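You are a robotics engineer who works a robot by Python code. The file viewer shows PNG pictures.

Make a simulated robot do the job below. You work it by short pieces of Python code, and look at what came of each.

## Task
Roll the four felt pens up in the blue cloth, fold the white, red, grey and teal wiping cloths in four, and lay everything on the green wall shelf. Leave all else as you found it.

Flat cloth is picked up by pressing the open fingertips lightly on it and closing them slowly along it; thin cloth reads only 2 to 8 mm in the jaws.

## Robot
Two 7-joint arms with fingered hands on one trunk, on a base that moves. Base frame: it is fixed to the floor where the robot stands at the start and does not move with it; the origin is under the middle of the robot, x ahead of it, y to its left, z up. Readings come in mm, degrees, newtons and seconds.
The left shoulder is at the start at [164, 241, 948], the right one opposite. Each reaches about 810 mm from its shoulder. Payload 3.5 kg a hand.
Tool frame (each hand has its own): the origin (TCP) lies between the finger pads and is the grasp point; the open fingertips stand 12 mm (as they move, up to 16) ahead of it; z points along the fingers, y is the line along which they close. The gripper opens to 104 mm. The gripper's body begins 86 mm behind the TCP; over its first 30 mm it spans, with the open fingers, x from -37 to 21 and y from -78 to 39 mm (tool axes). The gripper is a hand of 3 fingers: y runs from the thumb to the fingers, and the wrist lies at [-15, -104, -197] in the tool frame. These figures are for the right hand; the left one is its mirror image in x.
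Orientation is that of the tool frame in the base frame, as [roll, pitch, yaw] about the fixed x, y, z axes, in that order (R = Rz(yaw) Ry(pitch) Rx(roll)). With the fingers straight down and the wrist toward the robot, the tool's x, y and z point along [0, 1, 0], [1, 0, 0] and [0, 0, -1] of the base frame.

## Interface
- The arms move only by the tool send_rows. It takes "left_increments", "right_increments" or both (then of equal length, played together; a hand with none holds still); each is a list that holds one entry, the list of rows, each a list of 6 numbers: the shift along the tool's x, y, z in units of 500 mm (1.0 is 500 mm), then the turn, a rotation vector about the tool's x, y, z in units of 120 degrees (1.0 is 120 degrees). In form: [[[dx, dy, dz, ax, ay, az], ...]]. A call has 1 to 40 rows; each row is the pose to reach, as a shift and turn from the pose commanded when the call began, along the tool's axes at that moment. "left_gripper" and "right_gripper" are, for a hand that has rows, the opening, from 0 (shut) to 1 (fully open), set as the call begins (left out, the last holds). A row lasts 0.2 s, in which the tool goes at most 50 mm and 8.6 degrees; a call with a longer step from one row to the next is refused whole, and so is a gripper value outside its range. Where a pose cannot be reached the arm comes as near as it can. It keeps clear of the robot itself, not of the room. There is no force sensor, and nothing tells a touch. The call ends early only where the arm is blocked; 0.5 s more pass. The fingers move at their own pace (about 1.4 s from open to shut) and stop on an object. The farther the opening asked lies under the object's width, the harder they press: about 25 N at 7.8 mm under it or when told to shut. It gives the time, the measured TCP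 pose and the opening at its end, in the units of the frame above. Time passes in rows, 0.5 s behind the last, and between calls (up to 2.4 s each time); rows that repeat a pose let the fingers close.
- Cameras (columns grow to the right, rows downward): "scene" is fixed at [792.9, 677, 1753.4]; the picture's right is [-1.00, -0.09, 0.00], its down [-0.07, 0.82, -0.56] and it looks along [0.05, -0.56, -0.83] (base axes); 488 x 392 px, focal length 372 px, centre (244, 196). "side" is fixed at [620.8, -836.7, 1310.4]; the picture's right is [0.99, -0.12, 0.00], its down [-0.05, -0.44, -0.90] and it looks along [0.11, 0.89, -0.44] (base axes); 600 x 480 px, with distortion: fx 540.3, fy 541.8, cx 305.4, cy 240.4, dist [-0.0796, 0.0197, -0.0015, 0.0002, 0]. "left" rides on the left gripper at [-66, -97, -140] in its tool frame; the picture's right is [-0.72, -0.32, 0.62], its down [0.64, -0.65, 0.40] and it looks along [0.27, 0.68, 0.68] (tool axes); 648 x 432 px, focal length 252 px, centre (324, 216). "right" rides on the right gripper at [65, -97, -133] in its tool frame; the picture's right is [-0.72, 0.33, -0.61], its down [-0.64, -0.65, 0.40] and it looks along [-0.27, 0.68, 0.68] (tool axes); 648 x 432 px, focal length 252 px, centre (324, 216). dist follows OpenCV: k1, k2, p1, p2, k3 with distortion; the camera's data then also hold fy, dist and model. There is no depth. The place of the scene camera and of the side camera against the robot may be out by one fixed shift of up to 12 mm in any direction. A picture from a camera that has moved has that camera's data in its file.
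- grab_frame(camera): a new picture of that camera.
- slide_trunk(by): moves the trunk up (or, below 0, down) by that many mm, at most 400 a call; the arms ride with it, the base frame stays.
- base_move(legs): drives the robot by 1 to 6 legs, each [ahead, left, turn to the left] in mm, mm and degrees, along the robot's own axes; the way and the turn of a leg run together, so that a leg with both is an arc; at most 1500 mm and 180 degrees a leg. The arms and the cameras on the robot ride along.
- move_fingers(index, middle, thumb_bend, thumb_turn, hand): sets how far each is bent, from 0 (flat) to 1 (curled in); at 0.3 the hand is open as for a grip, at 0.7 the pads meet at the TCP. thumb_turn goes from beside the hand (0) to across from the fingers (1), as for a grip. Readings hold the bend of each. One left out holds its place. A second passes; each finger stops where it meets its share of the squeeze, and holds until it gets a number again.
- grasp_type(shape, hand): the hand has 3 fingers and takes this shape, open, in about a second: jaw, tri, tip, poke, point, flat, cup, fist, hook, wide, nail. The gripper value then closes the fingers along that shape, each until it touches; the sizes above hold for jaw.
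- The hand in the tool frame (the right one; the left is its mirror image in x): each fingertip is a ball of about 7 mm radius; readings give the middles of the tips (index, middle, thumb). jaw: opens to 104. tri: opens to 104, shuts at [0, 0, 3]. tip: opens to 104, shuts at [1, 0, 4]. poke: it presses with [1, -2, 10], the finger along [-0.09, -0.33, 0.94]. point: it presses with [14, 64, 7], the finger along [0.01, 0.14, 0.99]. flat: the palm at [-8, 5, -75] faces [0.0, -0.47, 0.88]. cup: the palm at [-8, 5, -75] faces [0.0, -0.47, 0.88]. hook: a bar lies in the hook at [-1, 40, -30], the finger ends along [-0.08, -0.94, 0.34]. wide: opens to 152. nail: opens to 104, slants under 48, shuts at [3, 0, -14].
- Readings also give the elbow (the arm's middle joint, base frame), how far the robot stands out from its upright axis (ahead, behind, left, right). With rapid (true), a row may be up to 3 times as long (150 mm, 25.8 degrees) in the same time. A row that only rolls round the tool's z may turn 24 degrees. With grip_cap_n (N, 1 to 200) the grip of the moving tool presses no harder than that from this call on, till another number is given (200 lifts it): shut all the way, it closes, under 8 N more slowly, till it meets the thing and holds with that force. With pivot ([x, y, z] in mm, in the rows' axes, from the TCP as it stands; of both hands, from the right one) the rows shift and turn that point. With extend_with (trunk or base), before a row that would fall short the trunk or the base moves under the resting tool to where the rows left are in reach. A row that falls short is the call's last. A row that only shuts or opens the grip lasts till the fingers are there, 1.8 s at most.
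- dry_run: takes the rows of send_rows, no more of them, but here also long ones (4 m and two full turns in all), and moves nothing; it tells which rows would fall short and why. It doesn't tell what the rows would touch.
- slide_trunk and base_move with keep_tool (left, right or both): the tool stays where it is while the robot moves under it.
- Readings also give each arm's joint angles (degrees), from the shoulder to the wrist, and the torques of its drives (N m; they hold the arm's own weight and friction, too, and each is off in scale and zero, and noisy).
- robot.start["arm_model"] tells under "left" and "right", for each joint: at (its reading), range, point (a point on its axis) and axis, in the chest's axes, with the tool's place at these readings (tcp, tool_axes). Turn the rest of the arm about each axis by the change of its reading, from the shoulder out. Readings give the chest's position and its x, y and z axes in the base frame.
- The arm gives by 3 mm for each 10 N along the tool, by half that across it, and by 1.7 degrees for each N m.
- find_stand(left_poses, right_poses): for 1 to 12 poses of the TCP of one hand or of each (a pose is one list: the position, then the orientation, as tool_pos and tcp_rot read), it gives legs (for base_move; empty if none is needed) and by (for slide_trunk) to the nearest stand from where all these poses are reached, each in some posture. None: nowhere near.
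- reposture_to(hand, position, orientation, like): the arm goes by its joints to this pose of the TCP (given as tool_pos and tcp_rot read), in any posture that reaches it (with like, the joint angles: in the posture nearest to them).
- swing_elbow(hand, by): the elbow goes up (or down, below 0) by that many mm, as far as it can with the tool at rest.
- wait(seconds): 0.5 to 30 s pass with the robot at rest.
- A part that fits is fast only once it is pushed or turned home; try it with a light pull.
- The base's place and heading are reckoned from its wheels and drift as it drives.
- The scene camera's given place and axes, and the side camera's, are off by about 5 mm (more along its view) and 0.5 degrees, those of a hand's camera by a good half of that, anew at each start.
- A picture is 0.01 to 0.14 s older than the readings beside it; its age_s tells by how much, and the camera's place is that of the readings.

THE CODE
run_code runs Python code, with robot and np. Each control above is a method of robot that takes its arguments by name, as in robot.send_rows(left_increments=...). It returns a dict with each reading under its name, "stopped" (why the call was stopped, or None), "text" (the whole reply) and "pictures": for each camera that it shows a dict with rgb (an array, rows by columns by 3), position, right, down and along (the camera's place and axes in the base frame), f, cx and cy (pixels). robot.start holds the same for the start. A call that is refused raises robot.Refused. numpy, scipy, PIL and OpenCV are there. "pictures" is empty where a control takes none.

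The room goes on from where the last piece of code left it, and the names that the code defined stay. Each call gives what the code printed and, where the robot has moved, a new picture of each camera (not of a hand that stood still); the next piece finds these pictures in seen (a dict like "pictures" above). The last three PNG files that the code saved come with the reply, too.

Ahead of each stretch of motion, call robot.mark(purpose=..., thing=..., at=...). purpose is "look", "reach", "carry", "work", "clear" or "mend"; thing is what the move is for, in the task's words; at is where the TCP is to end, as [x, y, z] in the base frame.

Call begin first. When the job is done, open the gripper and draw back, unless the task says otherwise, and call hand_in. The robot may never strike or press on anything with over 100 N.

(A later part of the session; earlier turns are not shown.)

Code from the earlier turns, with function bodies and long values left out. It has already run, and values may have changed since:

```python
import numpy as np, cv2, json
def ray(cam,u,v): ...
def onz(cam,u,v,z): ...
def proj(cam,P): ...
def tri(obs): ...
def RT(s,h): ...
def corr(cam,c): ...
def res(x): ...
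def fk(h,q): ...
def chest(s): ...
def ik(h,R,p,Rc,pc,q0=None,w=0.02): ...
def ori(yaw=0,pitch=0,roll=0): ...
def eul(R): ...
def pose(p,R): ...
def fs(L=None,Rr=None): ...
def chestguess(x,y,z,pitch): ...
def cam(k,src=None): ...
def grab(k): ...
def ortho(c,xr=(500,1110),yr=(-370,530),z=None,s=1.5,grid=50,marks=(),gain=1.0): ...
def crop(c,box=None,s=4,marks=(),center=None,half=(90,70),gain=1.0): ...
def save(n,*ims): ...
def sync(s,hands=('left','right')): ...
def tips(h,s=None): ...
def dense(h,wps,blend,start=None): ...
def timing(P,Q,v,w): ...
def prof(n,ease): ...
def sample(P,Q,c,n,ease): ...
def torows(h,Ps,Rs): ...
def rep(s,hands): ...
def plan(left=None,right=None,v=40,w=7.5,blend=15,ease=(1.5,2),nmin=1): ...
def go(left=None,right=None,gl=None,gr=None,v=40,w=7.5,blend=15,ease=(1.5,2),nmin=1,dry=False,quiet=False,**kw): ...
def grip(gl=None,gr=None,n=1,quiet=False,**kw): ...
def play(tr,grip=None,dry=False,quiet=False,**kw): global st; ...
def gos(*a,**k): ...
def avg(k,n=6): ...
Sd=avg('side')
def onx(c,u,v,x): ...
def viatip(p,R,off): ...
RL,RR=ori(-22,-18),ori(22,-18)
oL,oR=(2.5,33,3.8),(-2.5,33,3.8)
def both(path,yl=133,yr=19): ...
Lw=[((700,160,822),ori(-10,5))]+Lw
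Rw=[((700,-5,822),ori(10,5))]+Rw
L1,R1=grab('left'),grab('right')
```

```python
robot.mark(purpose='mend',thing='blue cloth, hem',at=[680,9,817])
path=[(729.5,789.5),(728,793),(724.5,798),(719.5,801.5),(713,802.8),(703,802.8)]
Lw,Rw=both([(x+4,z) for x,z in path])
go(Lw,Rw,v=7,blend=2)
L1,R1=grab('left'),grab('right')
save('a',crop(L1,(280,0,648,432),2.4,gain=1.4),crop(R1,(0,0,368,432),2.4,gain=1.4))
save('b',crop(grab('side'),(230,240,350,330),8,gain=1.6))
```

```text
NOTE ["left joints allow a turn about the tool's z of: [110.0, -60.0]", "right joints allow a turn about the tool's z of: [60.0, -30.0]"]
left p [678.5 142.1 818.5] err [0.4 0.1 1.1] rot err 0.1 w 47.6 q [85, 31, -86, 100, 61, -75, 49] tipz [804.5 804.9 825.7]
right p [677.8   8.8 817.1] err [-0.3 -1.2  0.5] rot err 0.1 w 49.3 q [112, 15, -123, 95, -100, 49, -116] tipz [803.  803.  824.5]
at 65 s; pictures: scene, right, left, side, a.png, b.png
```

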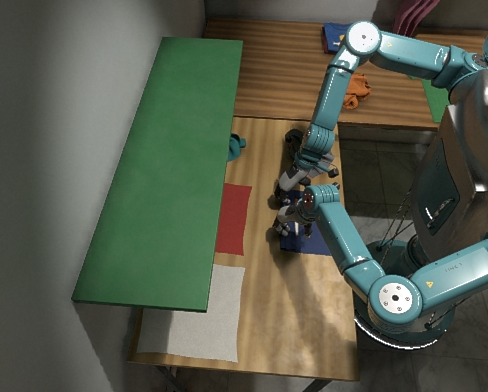

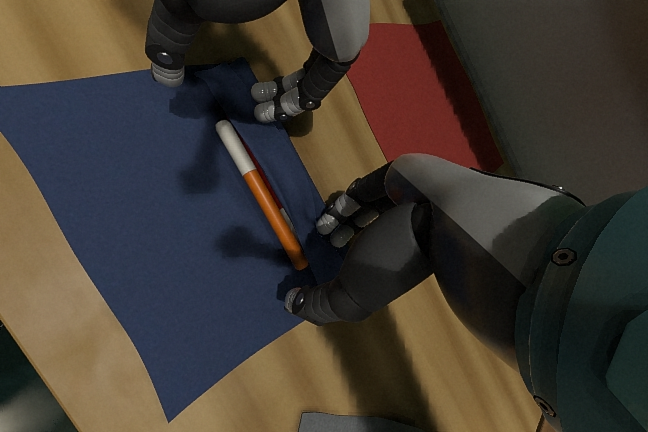

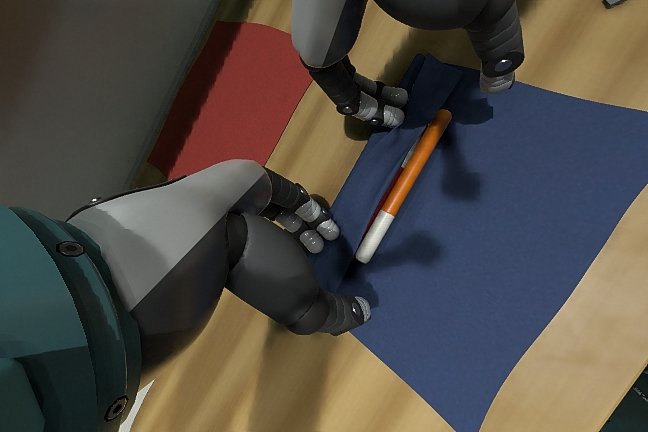

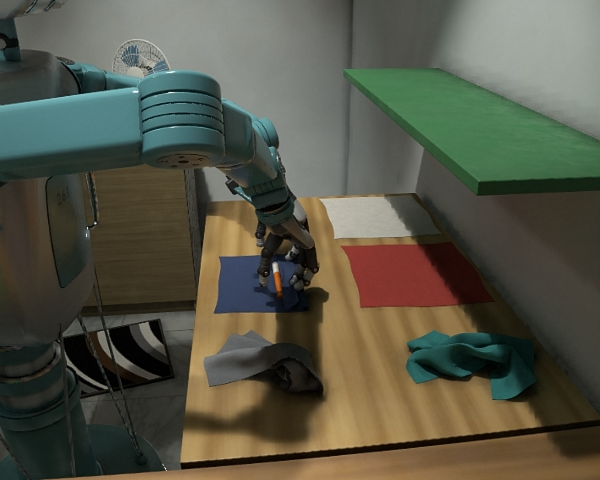

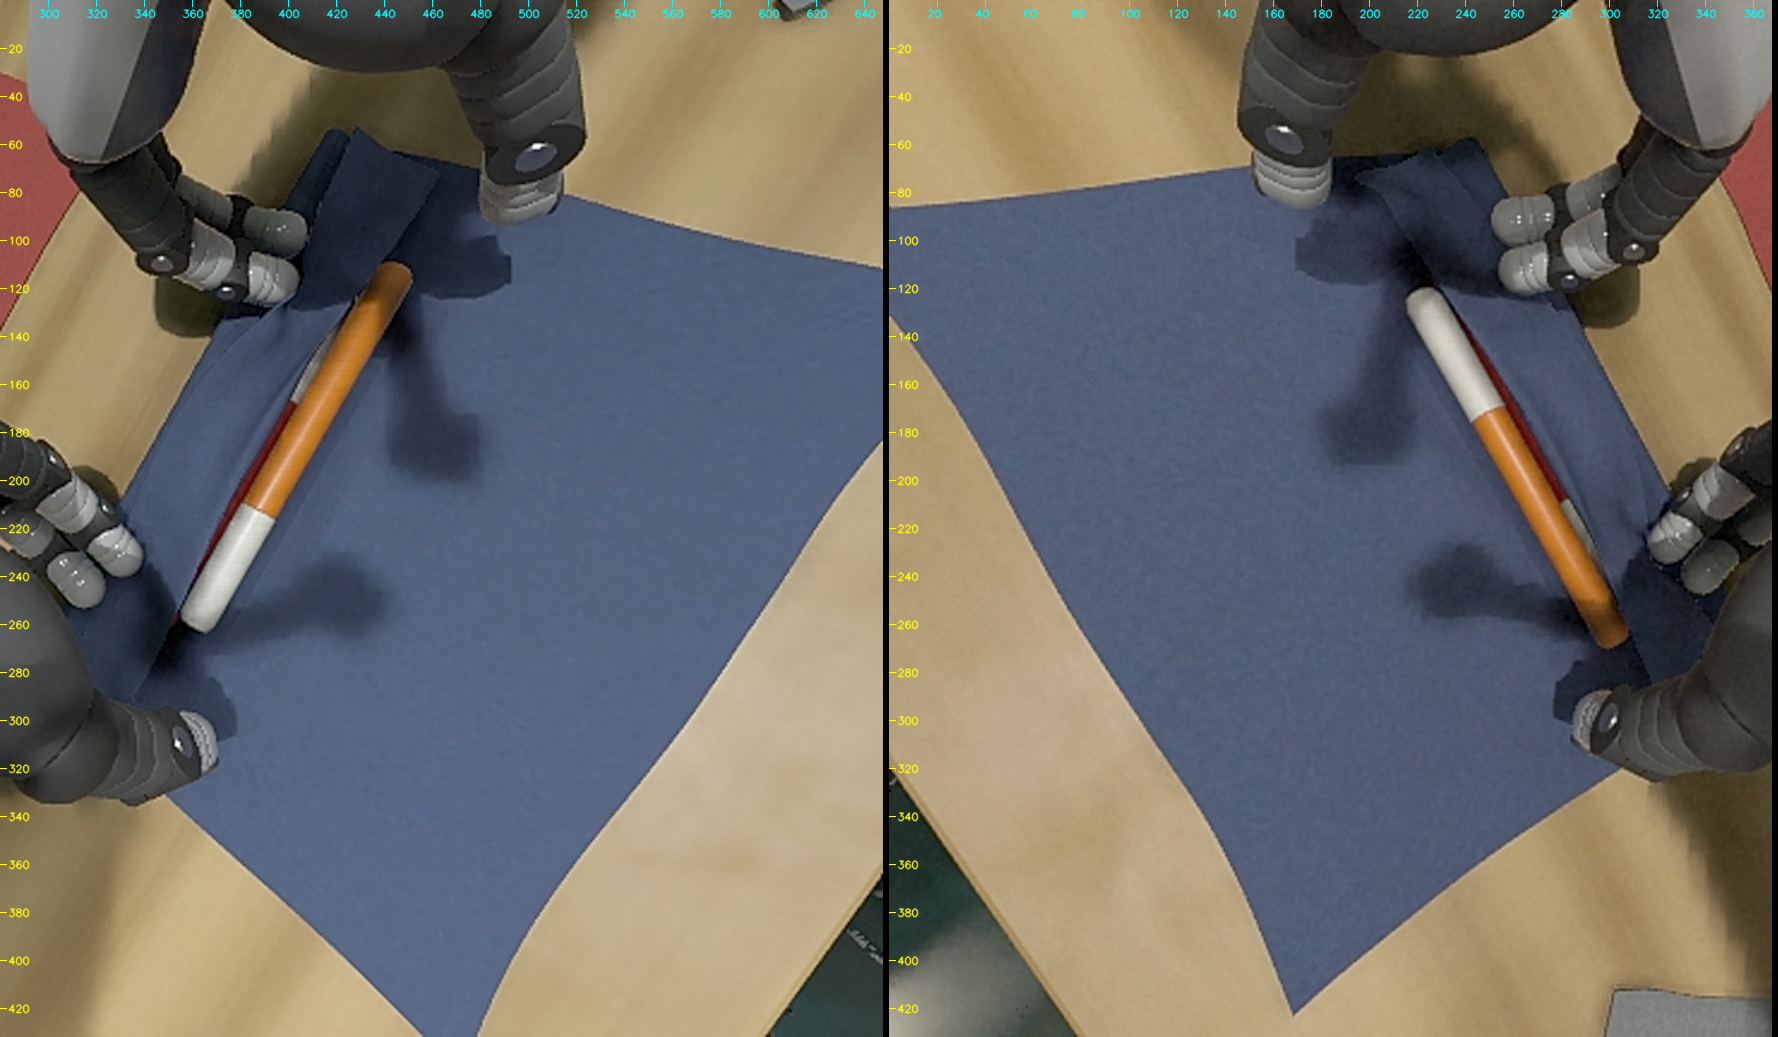

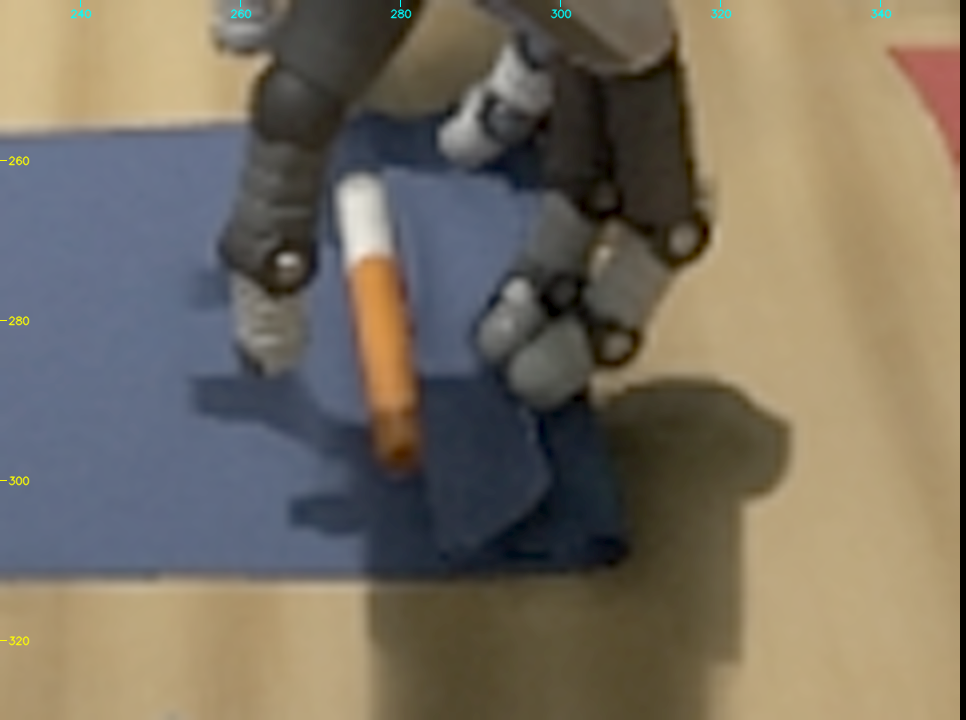

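```python
path=[(697,802.3),(680,802),(668,801),(658,797),(648,794)]
Lw,Rw=both([(x+4,z) for x,z in path])
Lw=[(p-np.array([0,0,1.3]),R) for p,R in Lw]
gos(Lw,Rw,v=9,blend=2)
L1,R1=grab('left'),grab('right')
save('a',crop(L1,(280,0,648,432),2.4,gain=1.4),crop(R1,(0,0,368,432),2.4,gain=1.4))
save('b',crop(grab('side'),(230,240,350,330),8,gain=1.6))
```

```text
NOTE ["left joints allow a turn about the tool's z of: [150.0, -60.0]", "right joints allow a turn about the tool's z of: [60.0, -40.0]"]
left p [623.2 141.6 809.4] err [ 0.1 -0.4  2.1] rot err 0.4 w 49.0 q [82, 35, -87, 113, 56, -78, 58] tipz [795.5 795.6 816.5]
right p [622.4  10.3 812. ] err [-0.7  0.3  4.2] rot err 0.6 w 48.2 q [113, 16, -124, 108, -110, 52, -101] tipz [799.3 799.9 819.1]
at 68 s; pictures: scene, right, left, side, a.png, b.png
```

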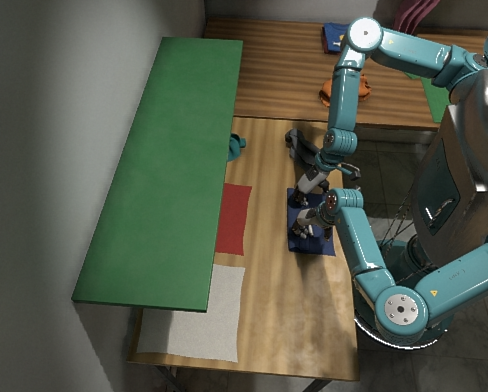

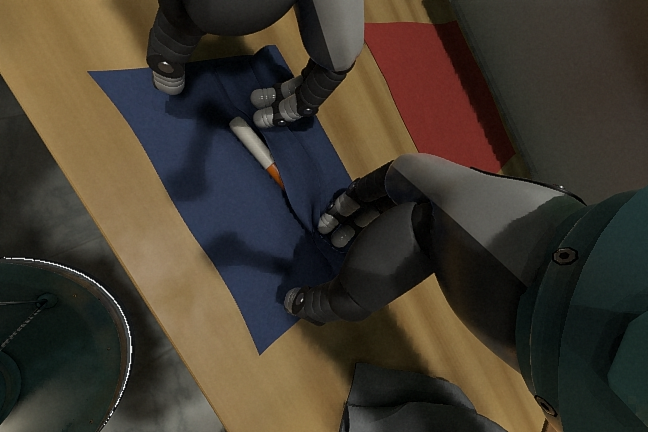

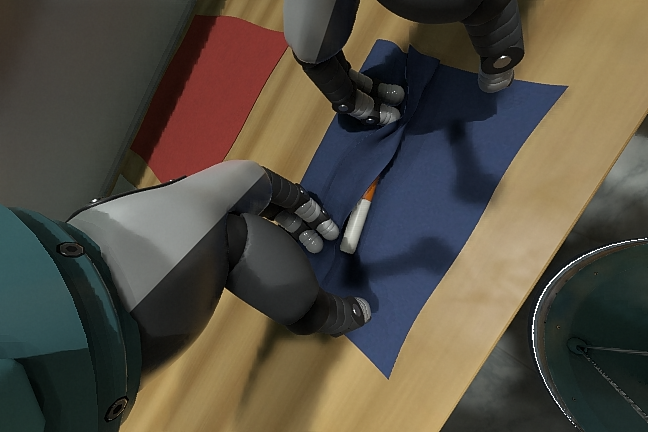

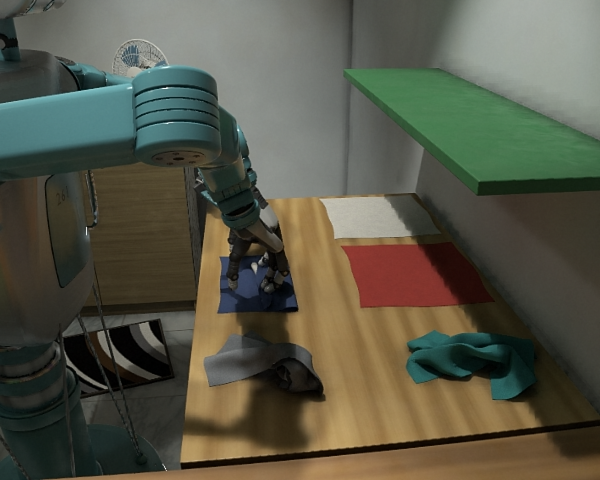

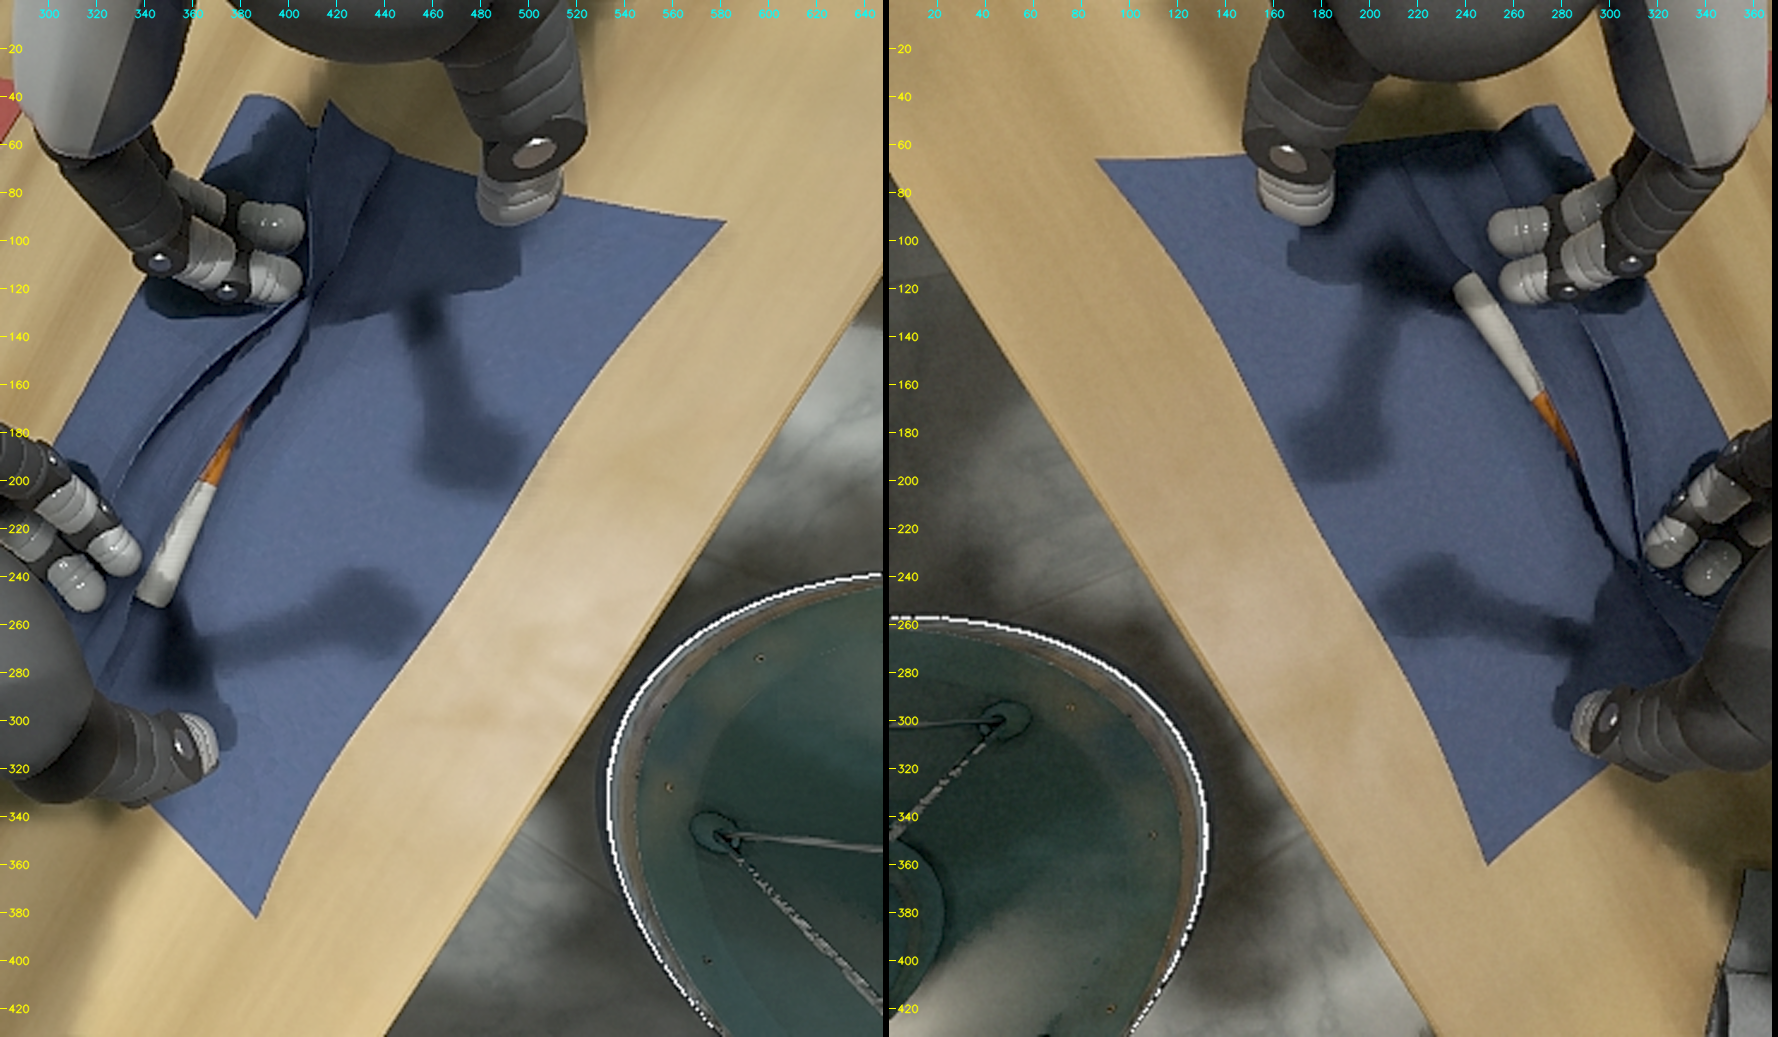

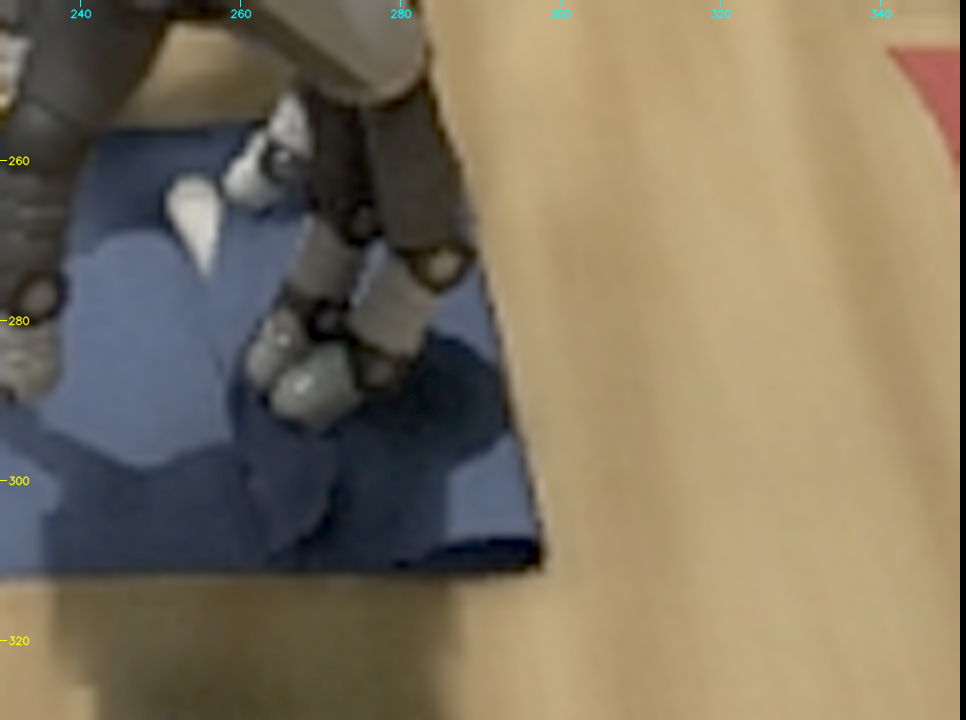

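```python
L1,R1=avg('left',4),avg('right',4)
print(tips('left'),tips('right'))
save('a',ortho(L1,(540,740),(-50,210),z=789,s=5,grid=10,gain=1.6))
save('b',ortho(R1,(540,740),(-50,210),z=789,s=5,grid=10,gain=1.6))
save('c',ortho(avg('side'),(540,740),(-50,210),z=785,s=4,grid=20,gain=1.6))
```

```text
[[648.5 125.3 795.5]
 [652.7 141.7 795.6]
 [593.7 153.6 816.5]] [[644.5  26.3 799.3]
 [652.6  10.8 799.9]
 [592.6  -1.2 819.1]]
at 69 s; pictures: a.png, b.png, c.png
```

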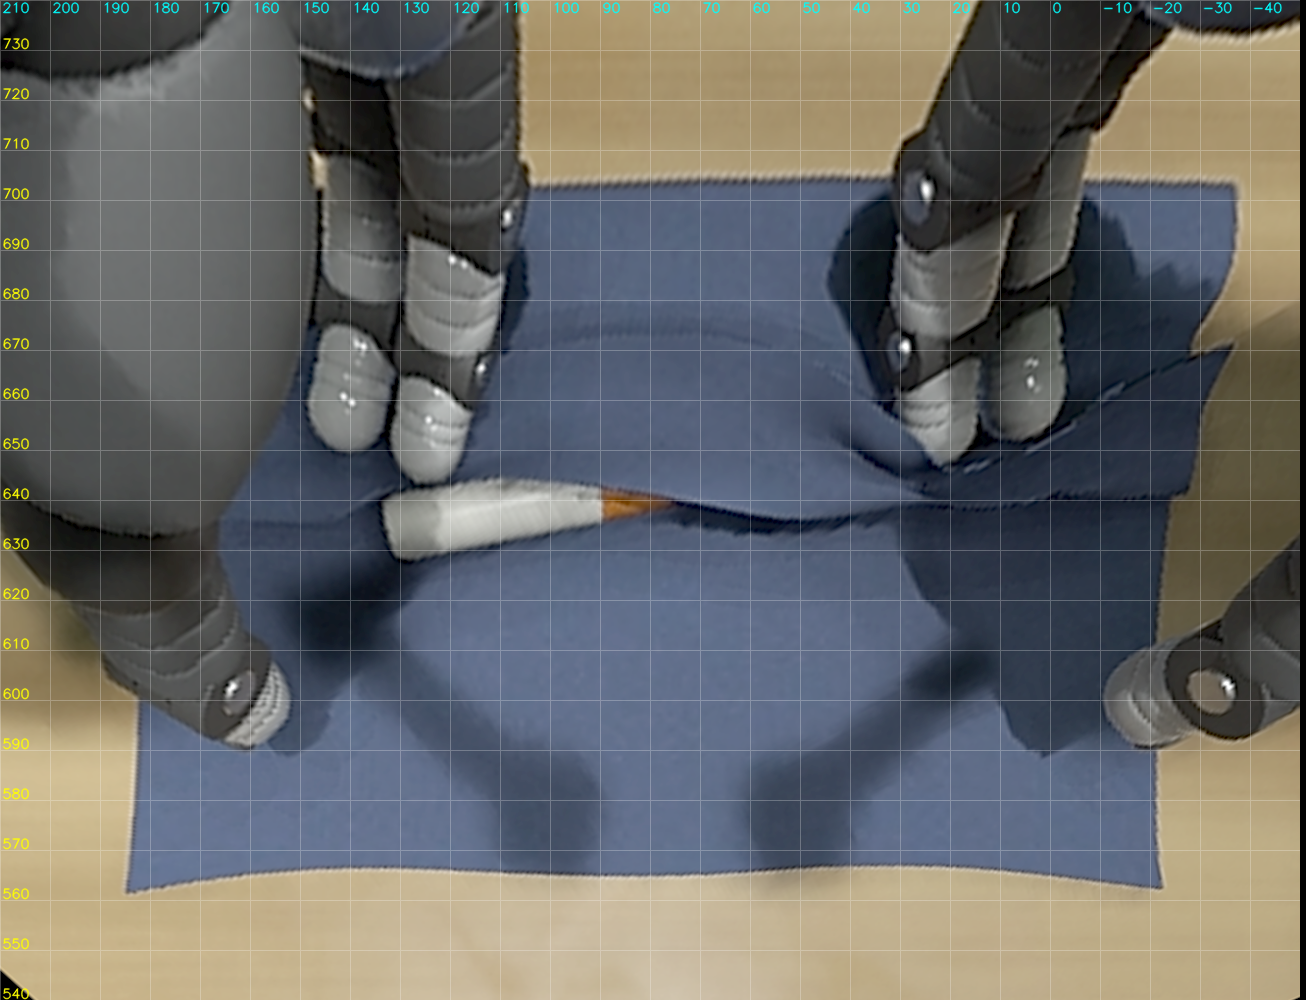

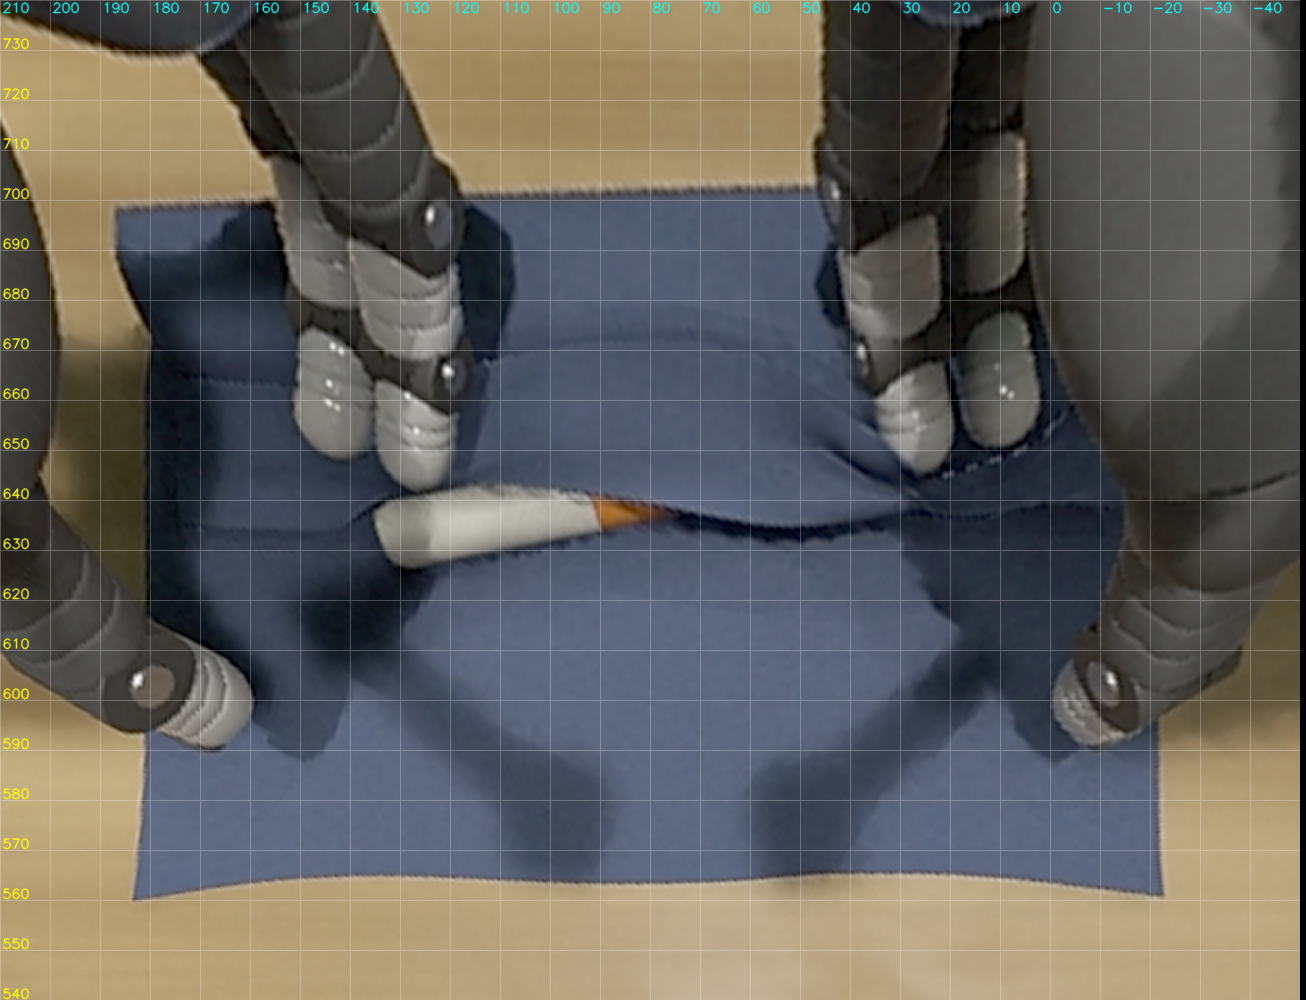

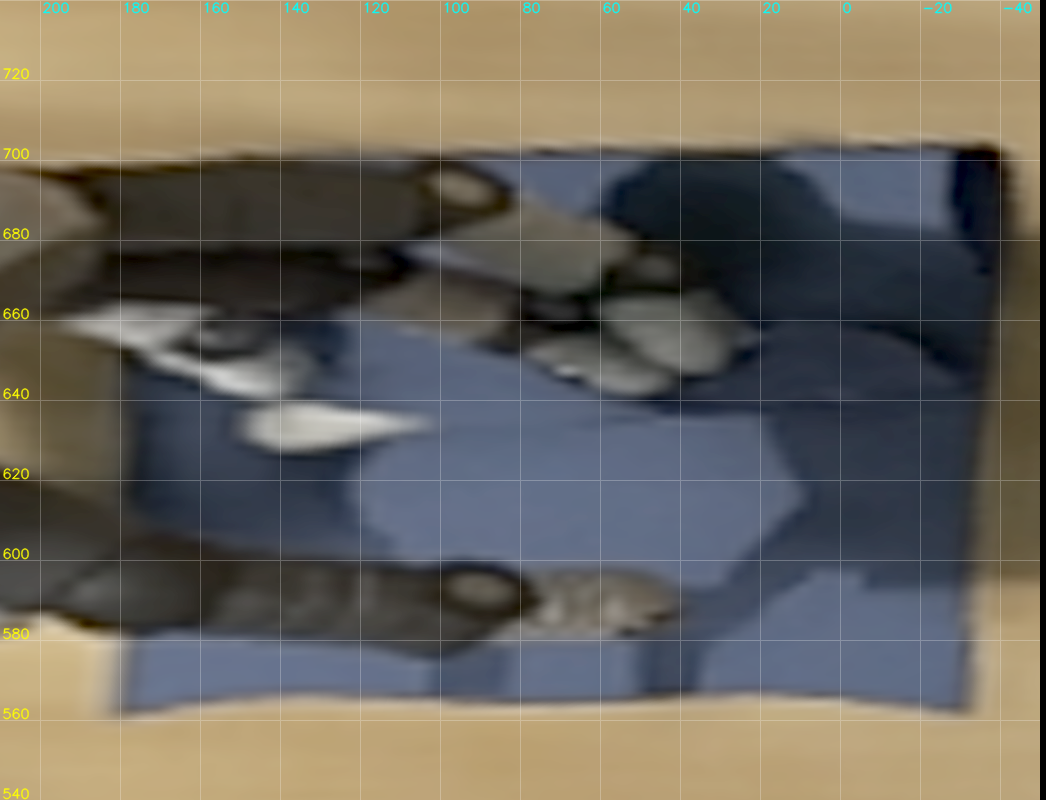

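```python
robot.mark(purpose='mend',thing='blue cloth, hem',at=[603,35,816])
Rw=[viatip((651,19,802.3),RR,oR),viatip((636,20,802.3),RR,oR),viatip((632,45,802.3),RR,oR)]
Lw=[viatip((652,135,812),RL,oL),viatip((650,175,825),RL,oL)]
gos(Lw,Rw,v=9,blend=2)
L1,R1=avg('left',3),avg('right',3)
print(tips('right'))
save('a',ortho(L1,(540,740),(-50,210),z=789,s=4,grid=20,gain=1.6),crop(L1,(330,0,560,300),2.6,gain=1.6))
save('b',ortho(R1,(540,740),(-50,210),z=789,s=4,grid=20,gain=1.6),crop(avg('side',3),(220,240,320,330),8,gain=1.6))
```

```text
NOTE ["left joints allow a turn about the tool's z of: [190.0, -150.0]", "right joints allow a turn about the tool's z of: [50.0, -40.0]"]
left p [621.5 184.  840.1] err [0.4 0.  1.3] rot err 0.1 w 49.8 q [85, 43, -85, 118, 61, -78, 54] tipz [826.1 826.7 847.3]
right p [602.7  35.3 816.7] err [-0.4 -0.7  0.6] rot err 0.1 w 51.0 q [113, 12, -122, 109, -110, 54, -97] tipz [803.5 803.2 824.4]
[[627.6  51.9 803.5]
 [633.9  35.9 803.2]
 [572.1  22.5 824.4]]
at 71 s; pictures: scene, right, left, side, a.png, b.png
```

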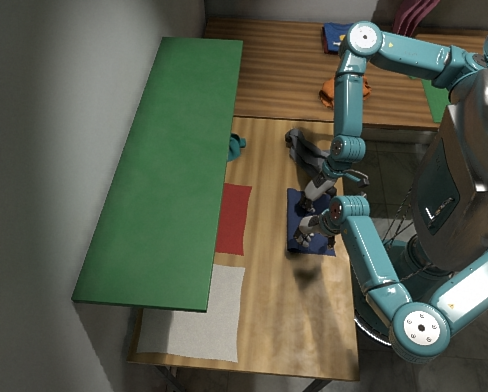

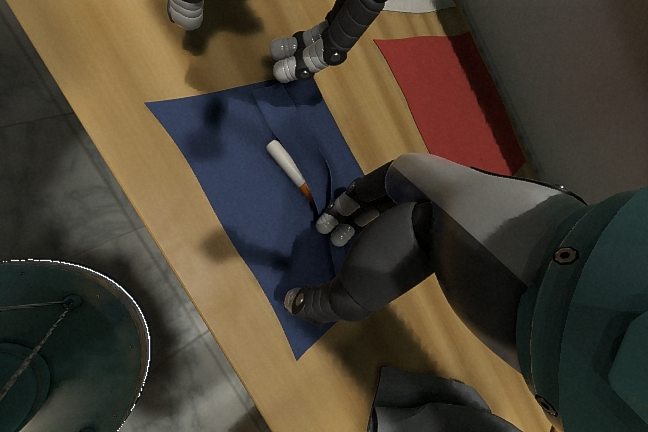

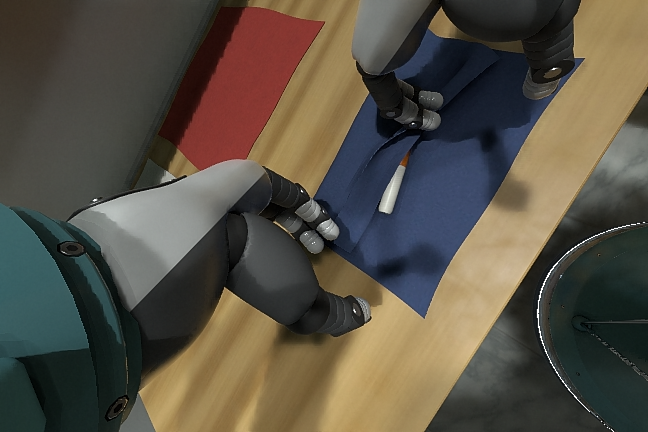

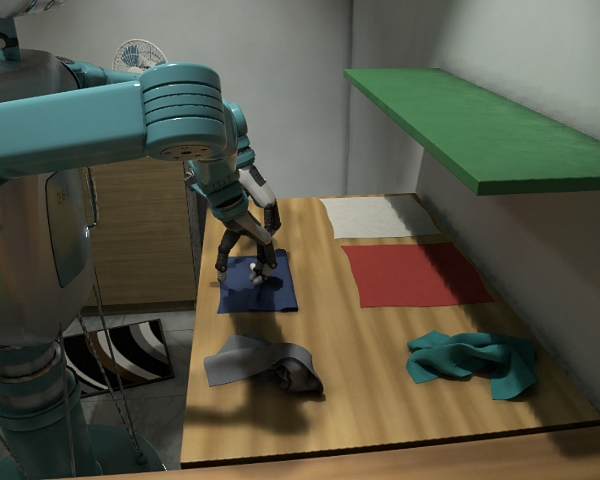

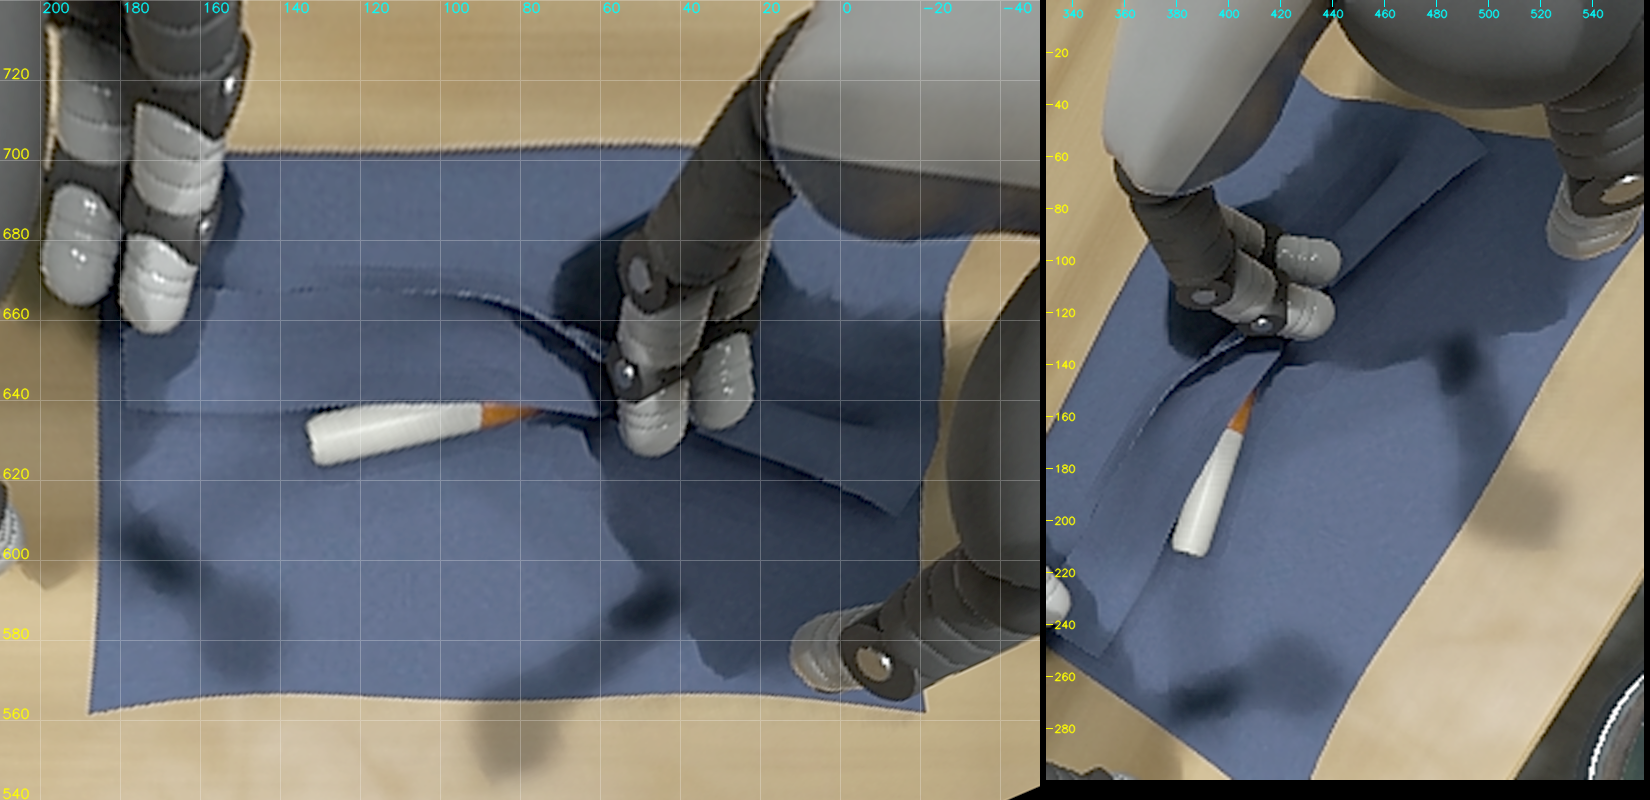

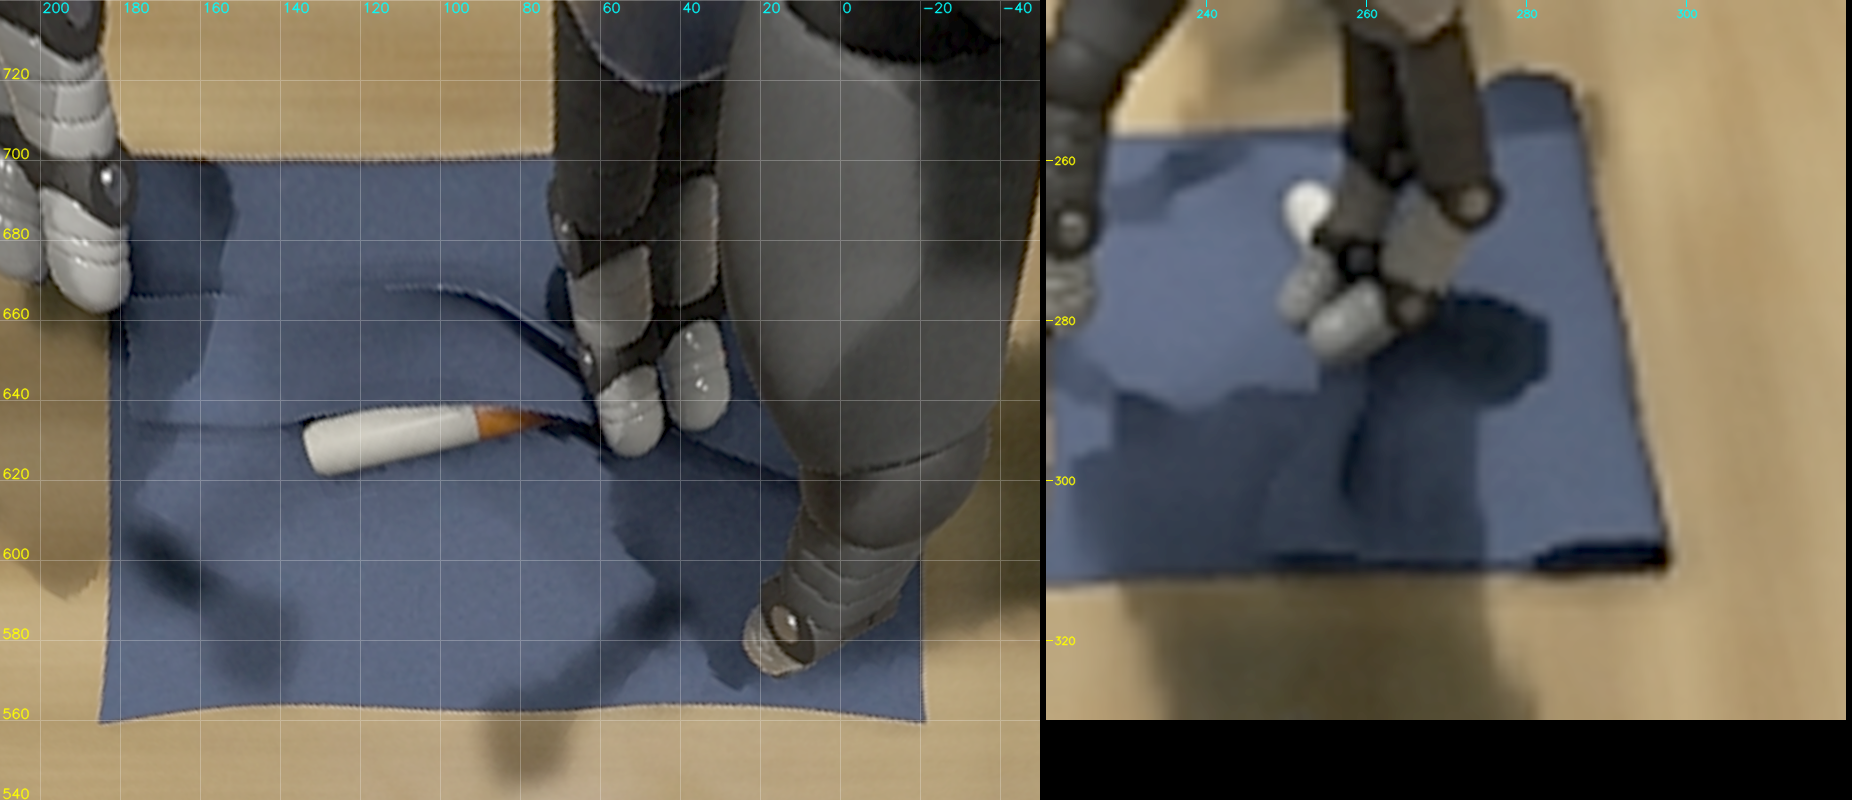

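```python
robot.mark(purpose='mend',thing='blue cloth, hem',at=[618,100,816])
Rw=[viatip((650,44,802),RR,oR),viatip((650,70,802),RR,oR),viatip((648,105,802),RR,oR)]
Lw=[viatip((650,245,825),RL,oL)]
gos(Lw,Rw,v=11,blend=3)
L1,R1=avg('left',3),avg('right',3)
print(tips('right'))
save('a',ortho(L1,(540,740),(-50,210),z=789,s=4,grid=20,gain=1.6),crop(L1,(330,0,560,300),2.6,gain=1.6))
save('b',ortho(R1,(540,740),(-50,210),z=789,s=4,grid=20,gain=1.6),crop(avg('side',3),(220,240,320,330),8,gain=1.6))
```

```text
NOTE ["left joints allow a turn about the tool's z of: [190.0, -140.0]", "right joints allow a turn about the tool's z of: [80.0, -40.0]"]
left p [621.2 254.3 839.7] err [0.1 0.3 0.9] rot err 0.1 w 49.8 q [84, 55, -84, 120, 64, -74, 44] tipz [825.6 826.2 847. ]
right p [618.3  95.  816.2] err [-0.8 -1.   0.4] rot err 0.1 w 50.7 q [107, 4, -115, 96, -107, 59, -102] tipz [803.  802.7 823.9]
[[643.2 111.6 803. ]
 [649.5  95.6 802.7]
 [587.7  82.2 823.9]]
at 74 s; pictures: scene, right, left, side, a.png, b.png
```

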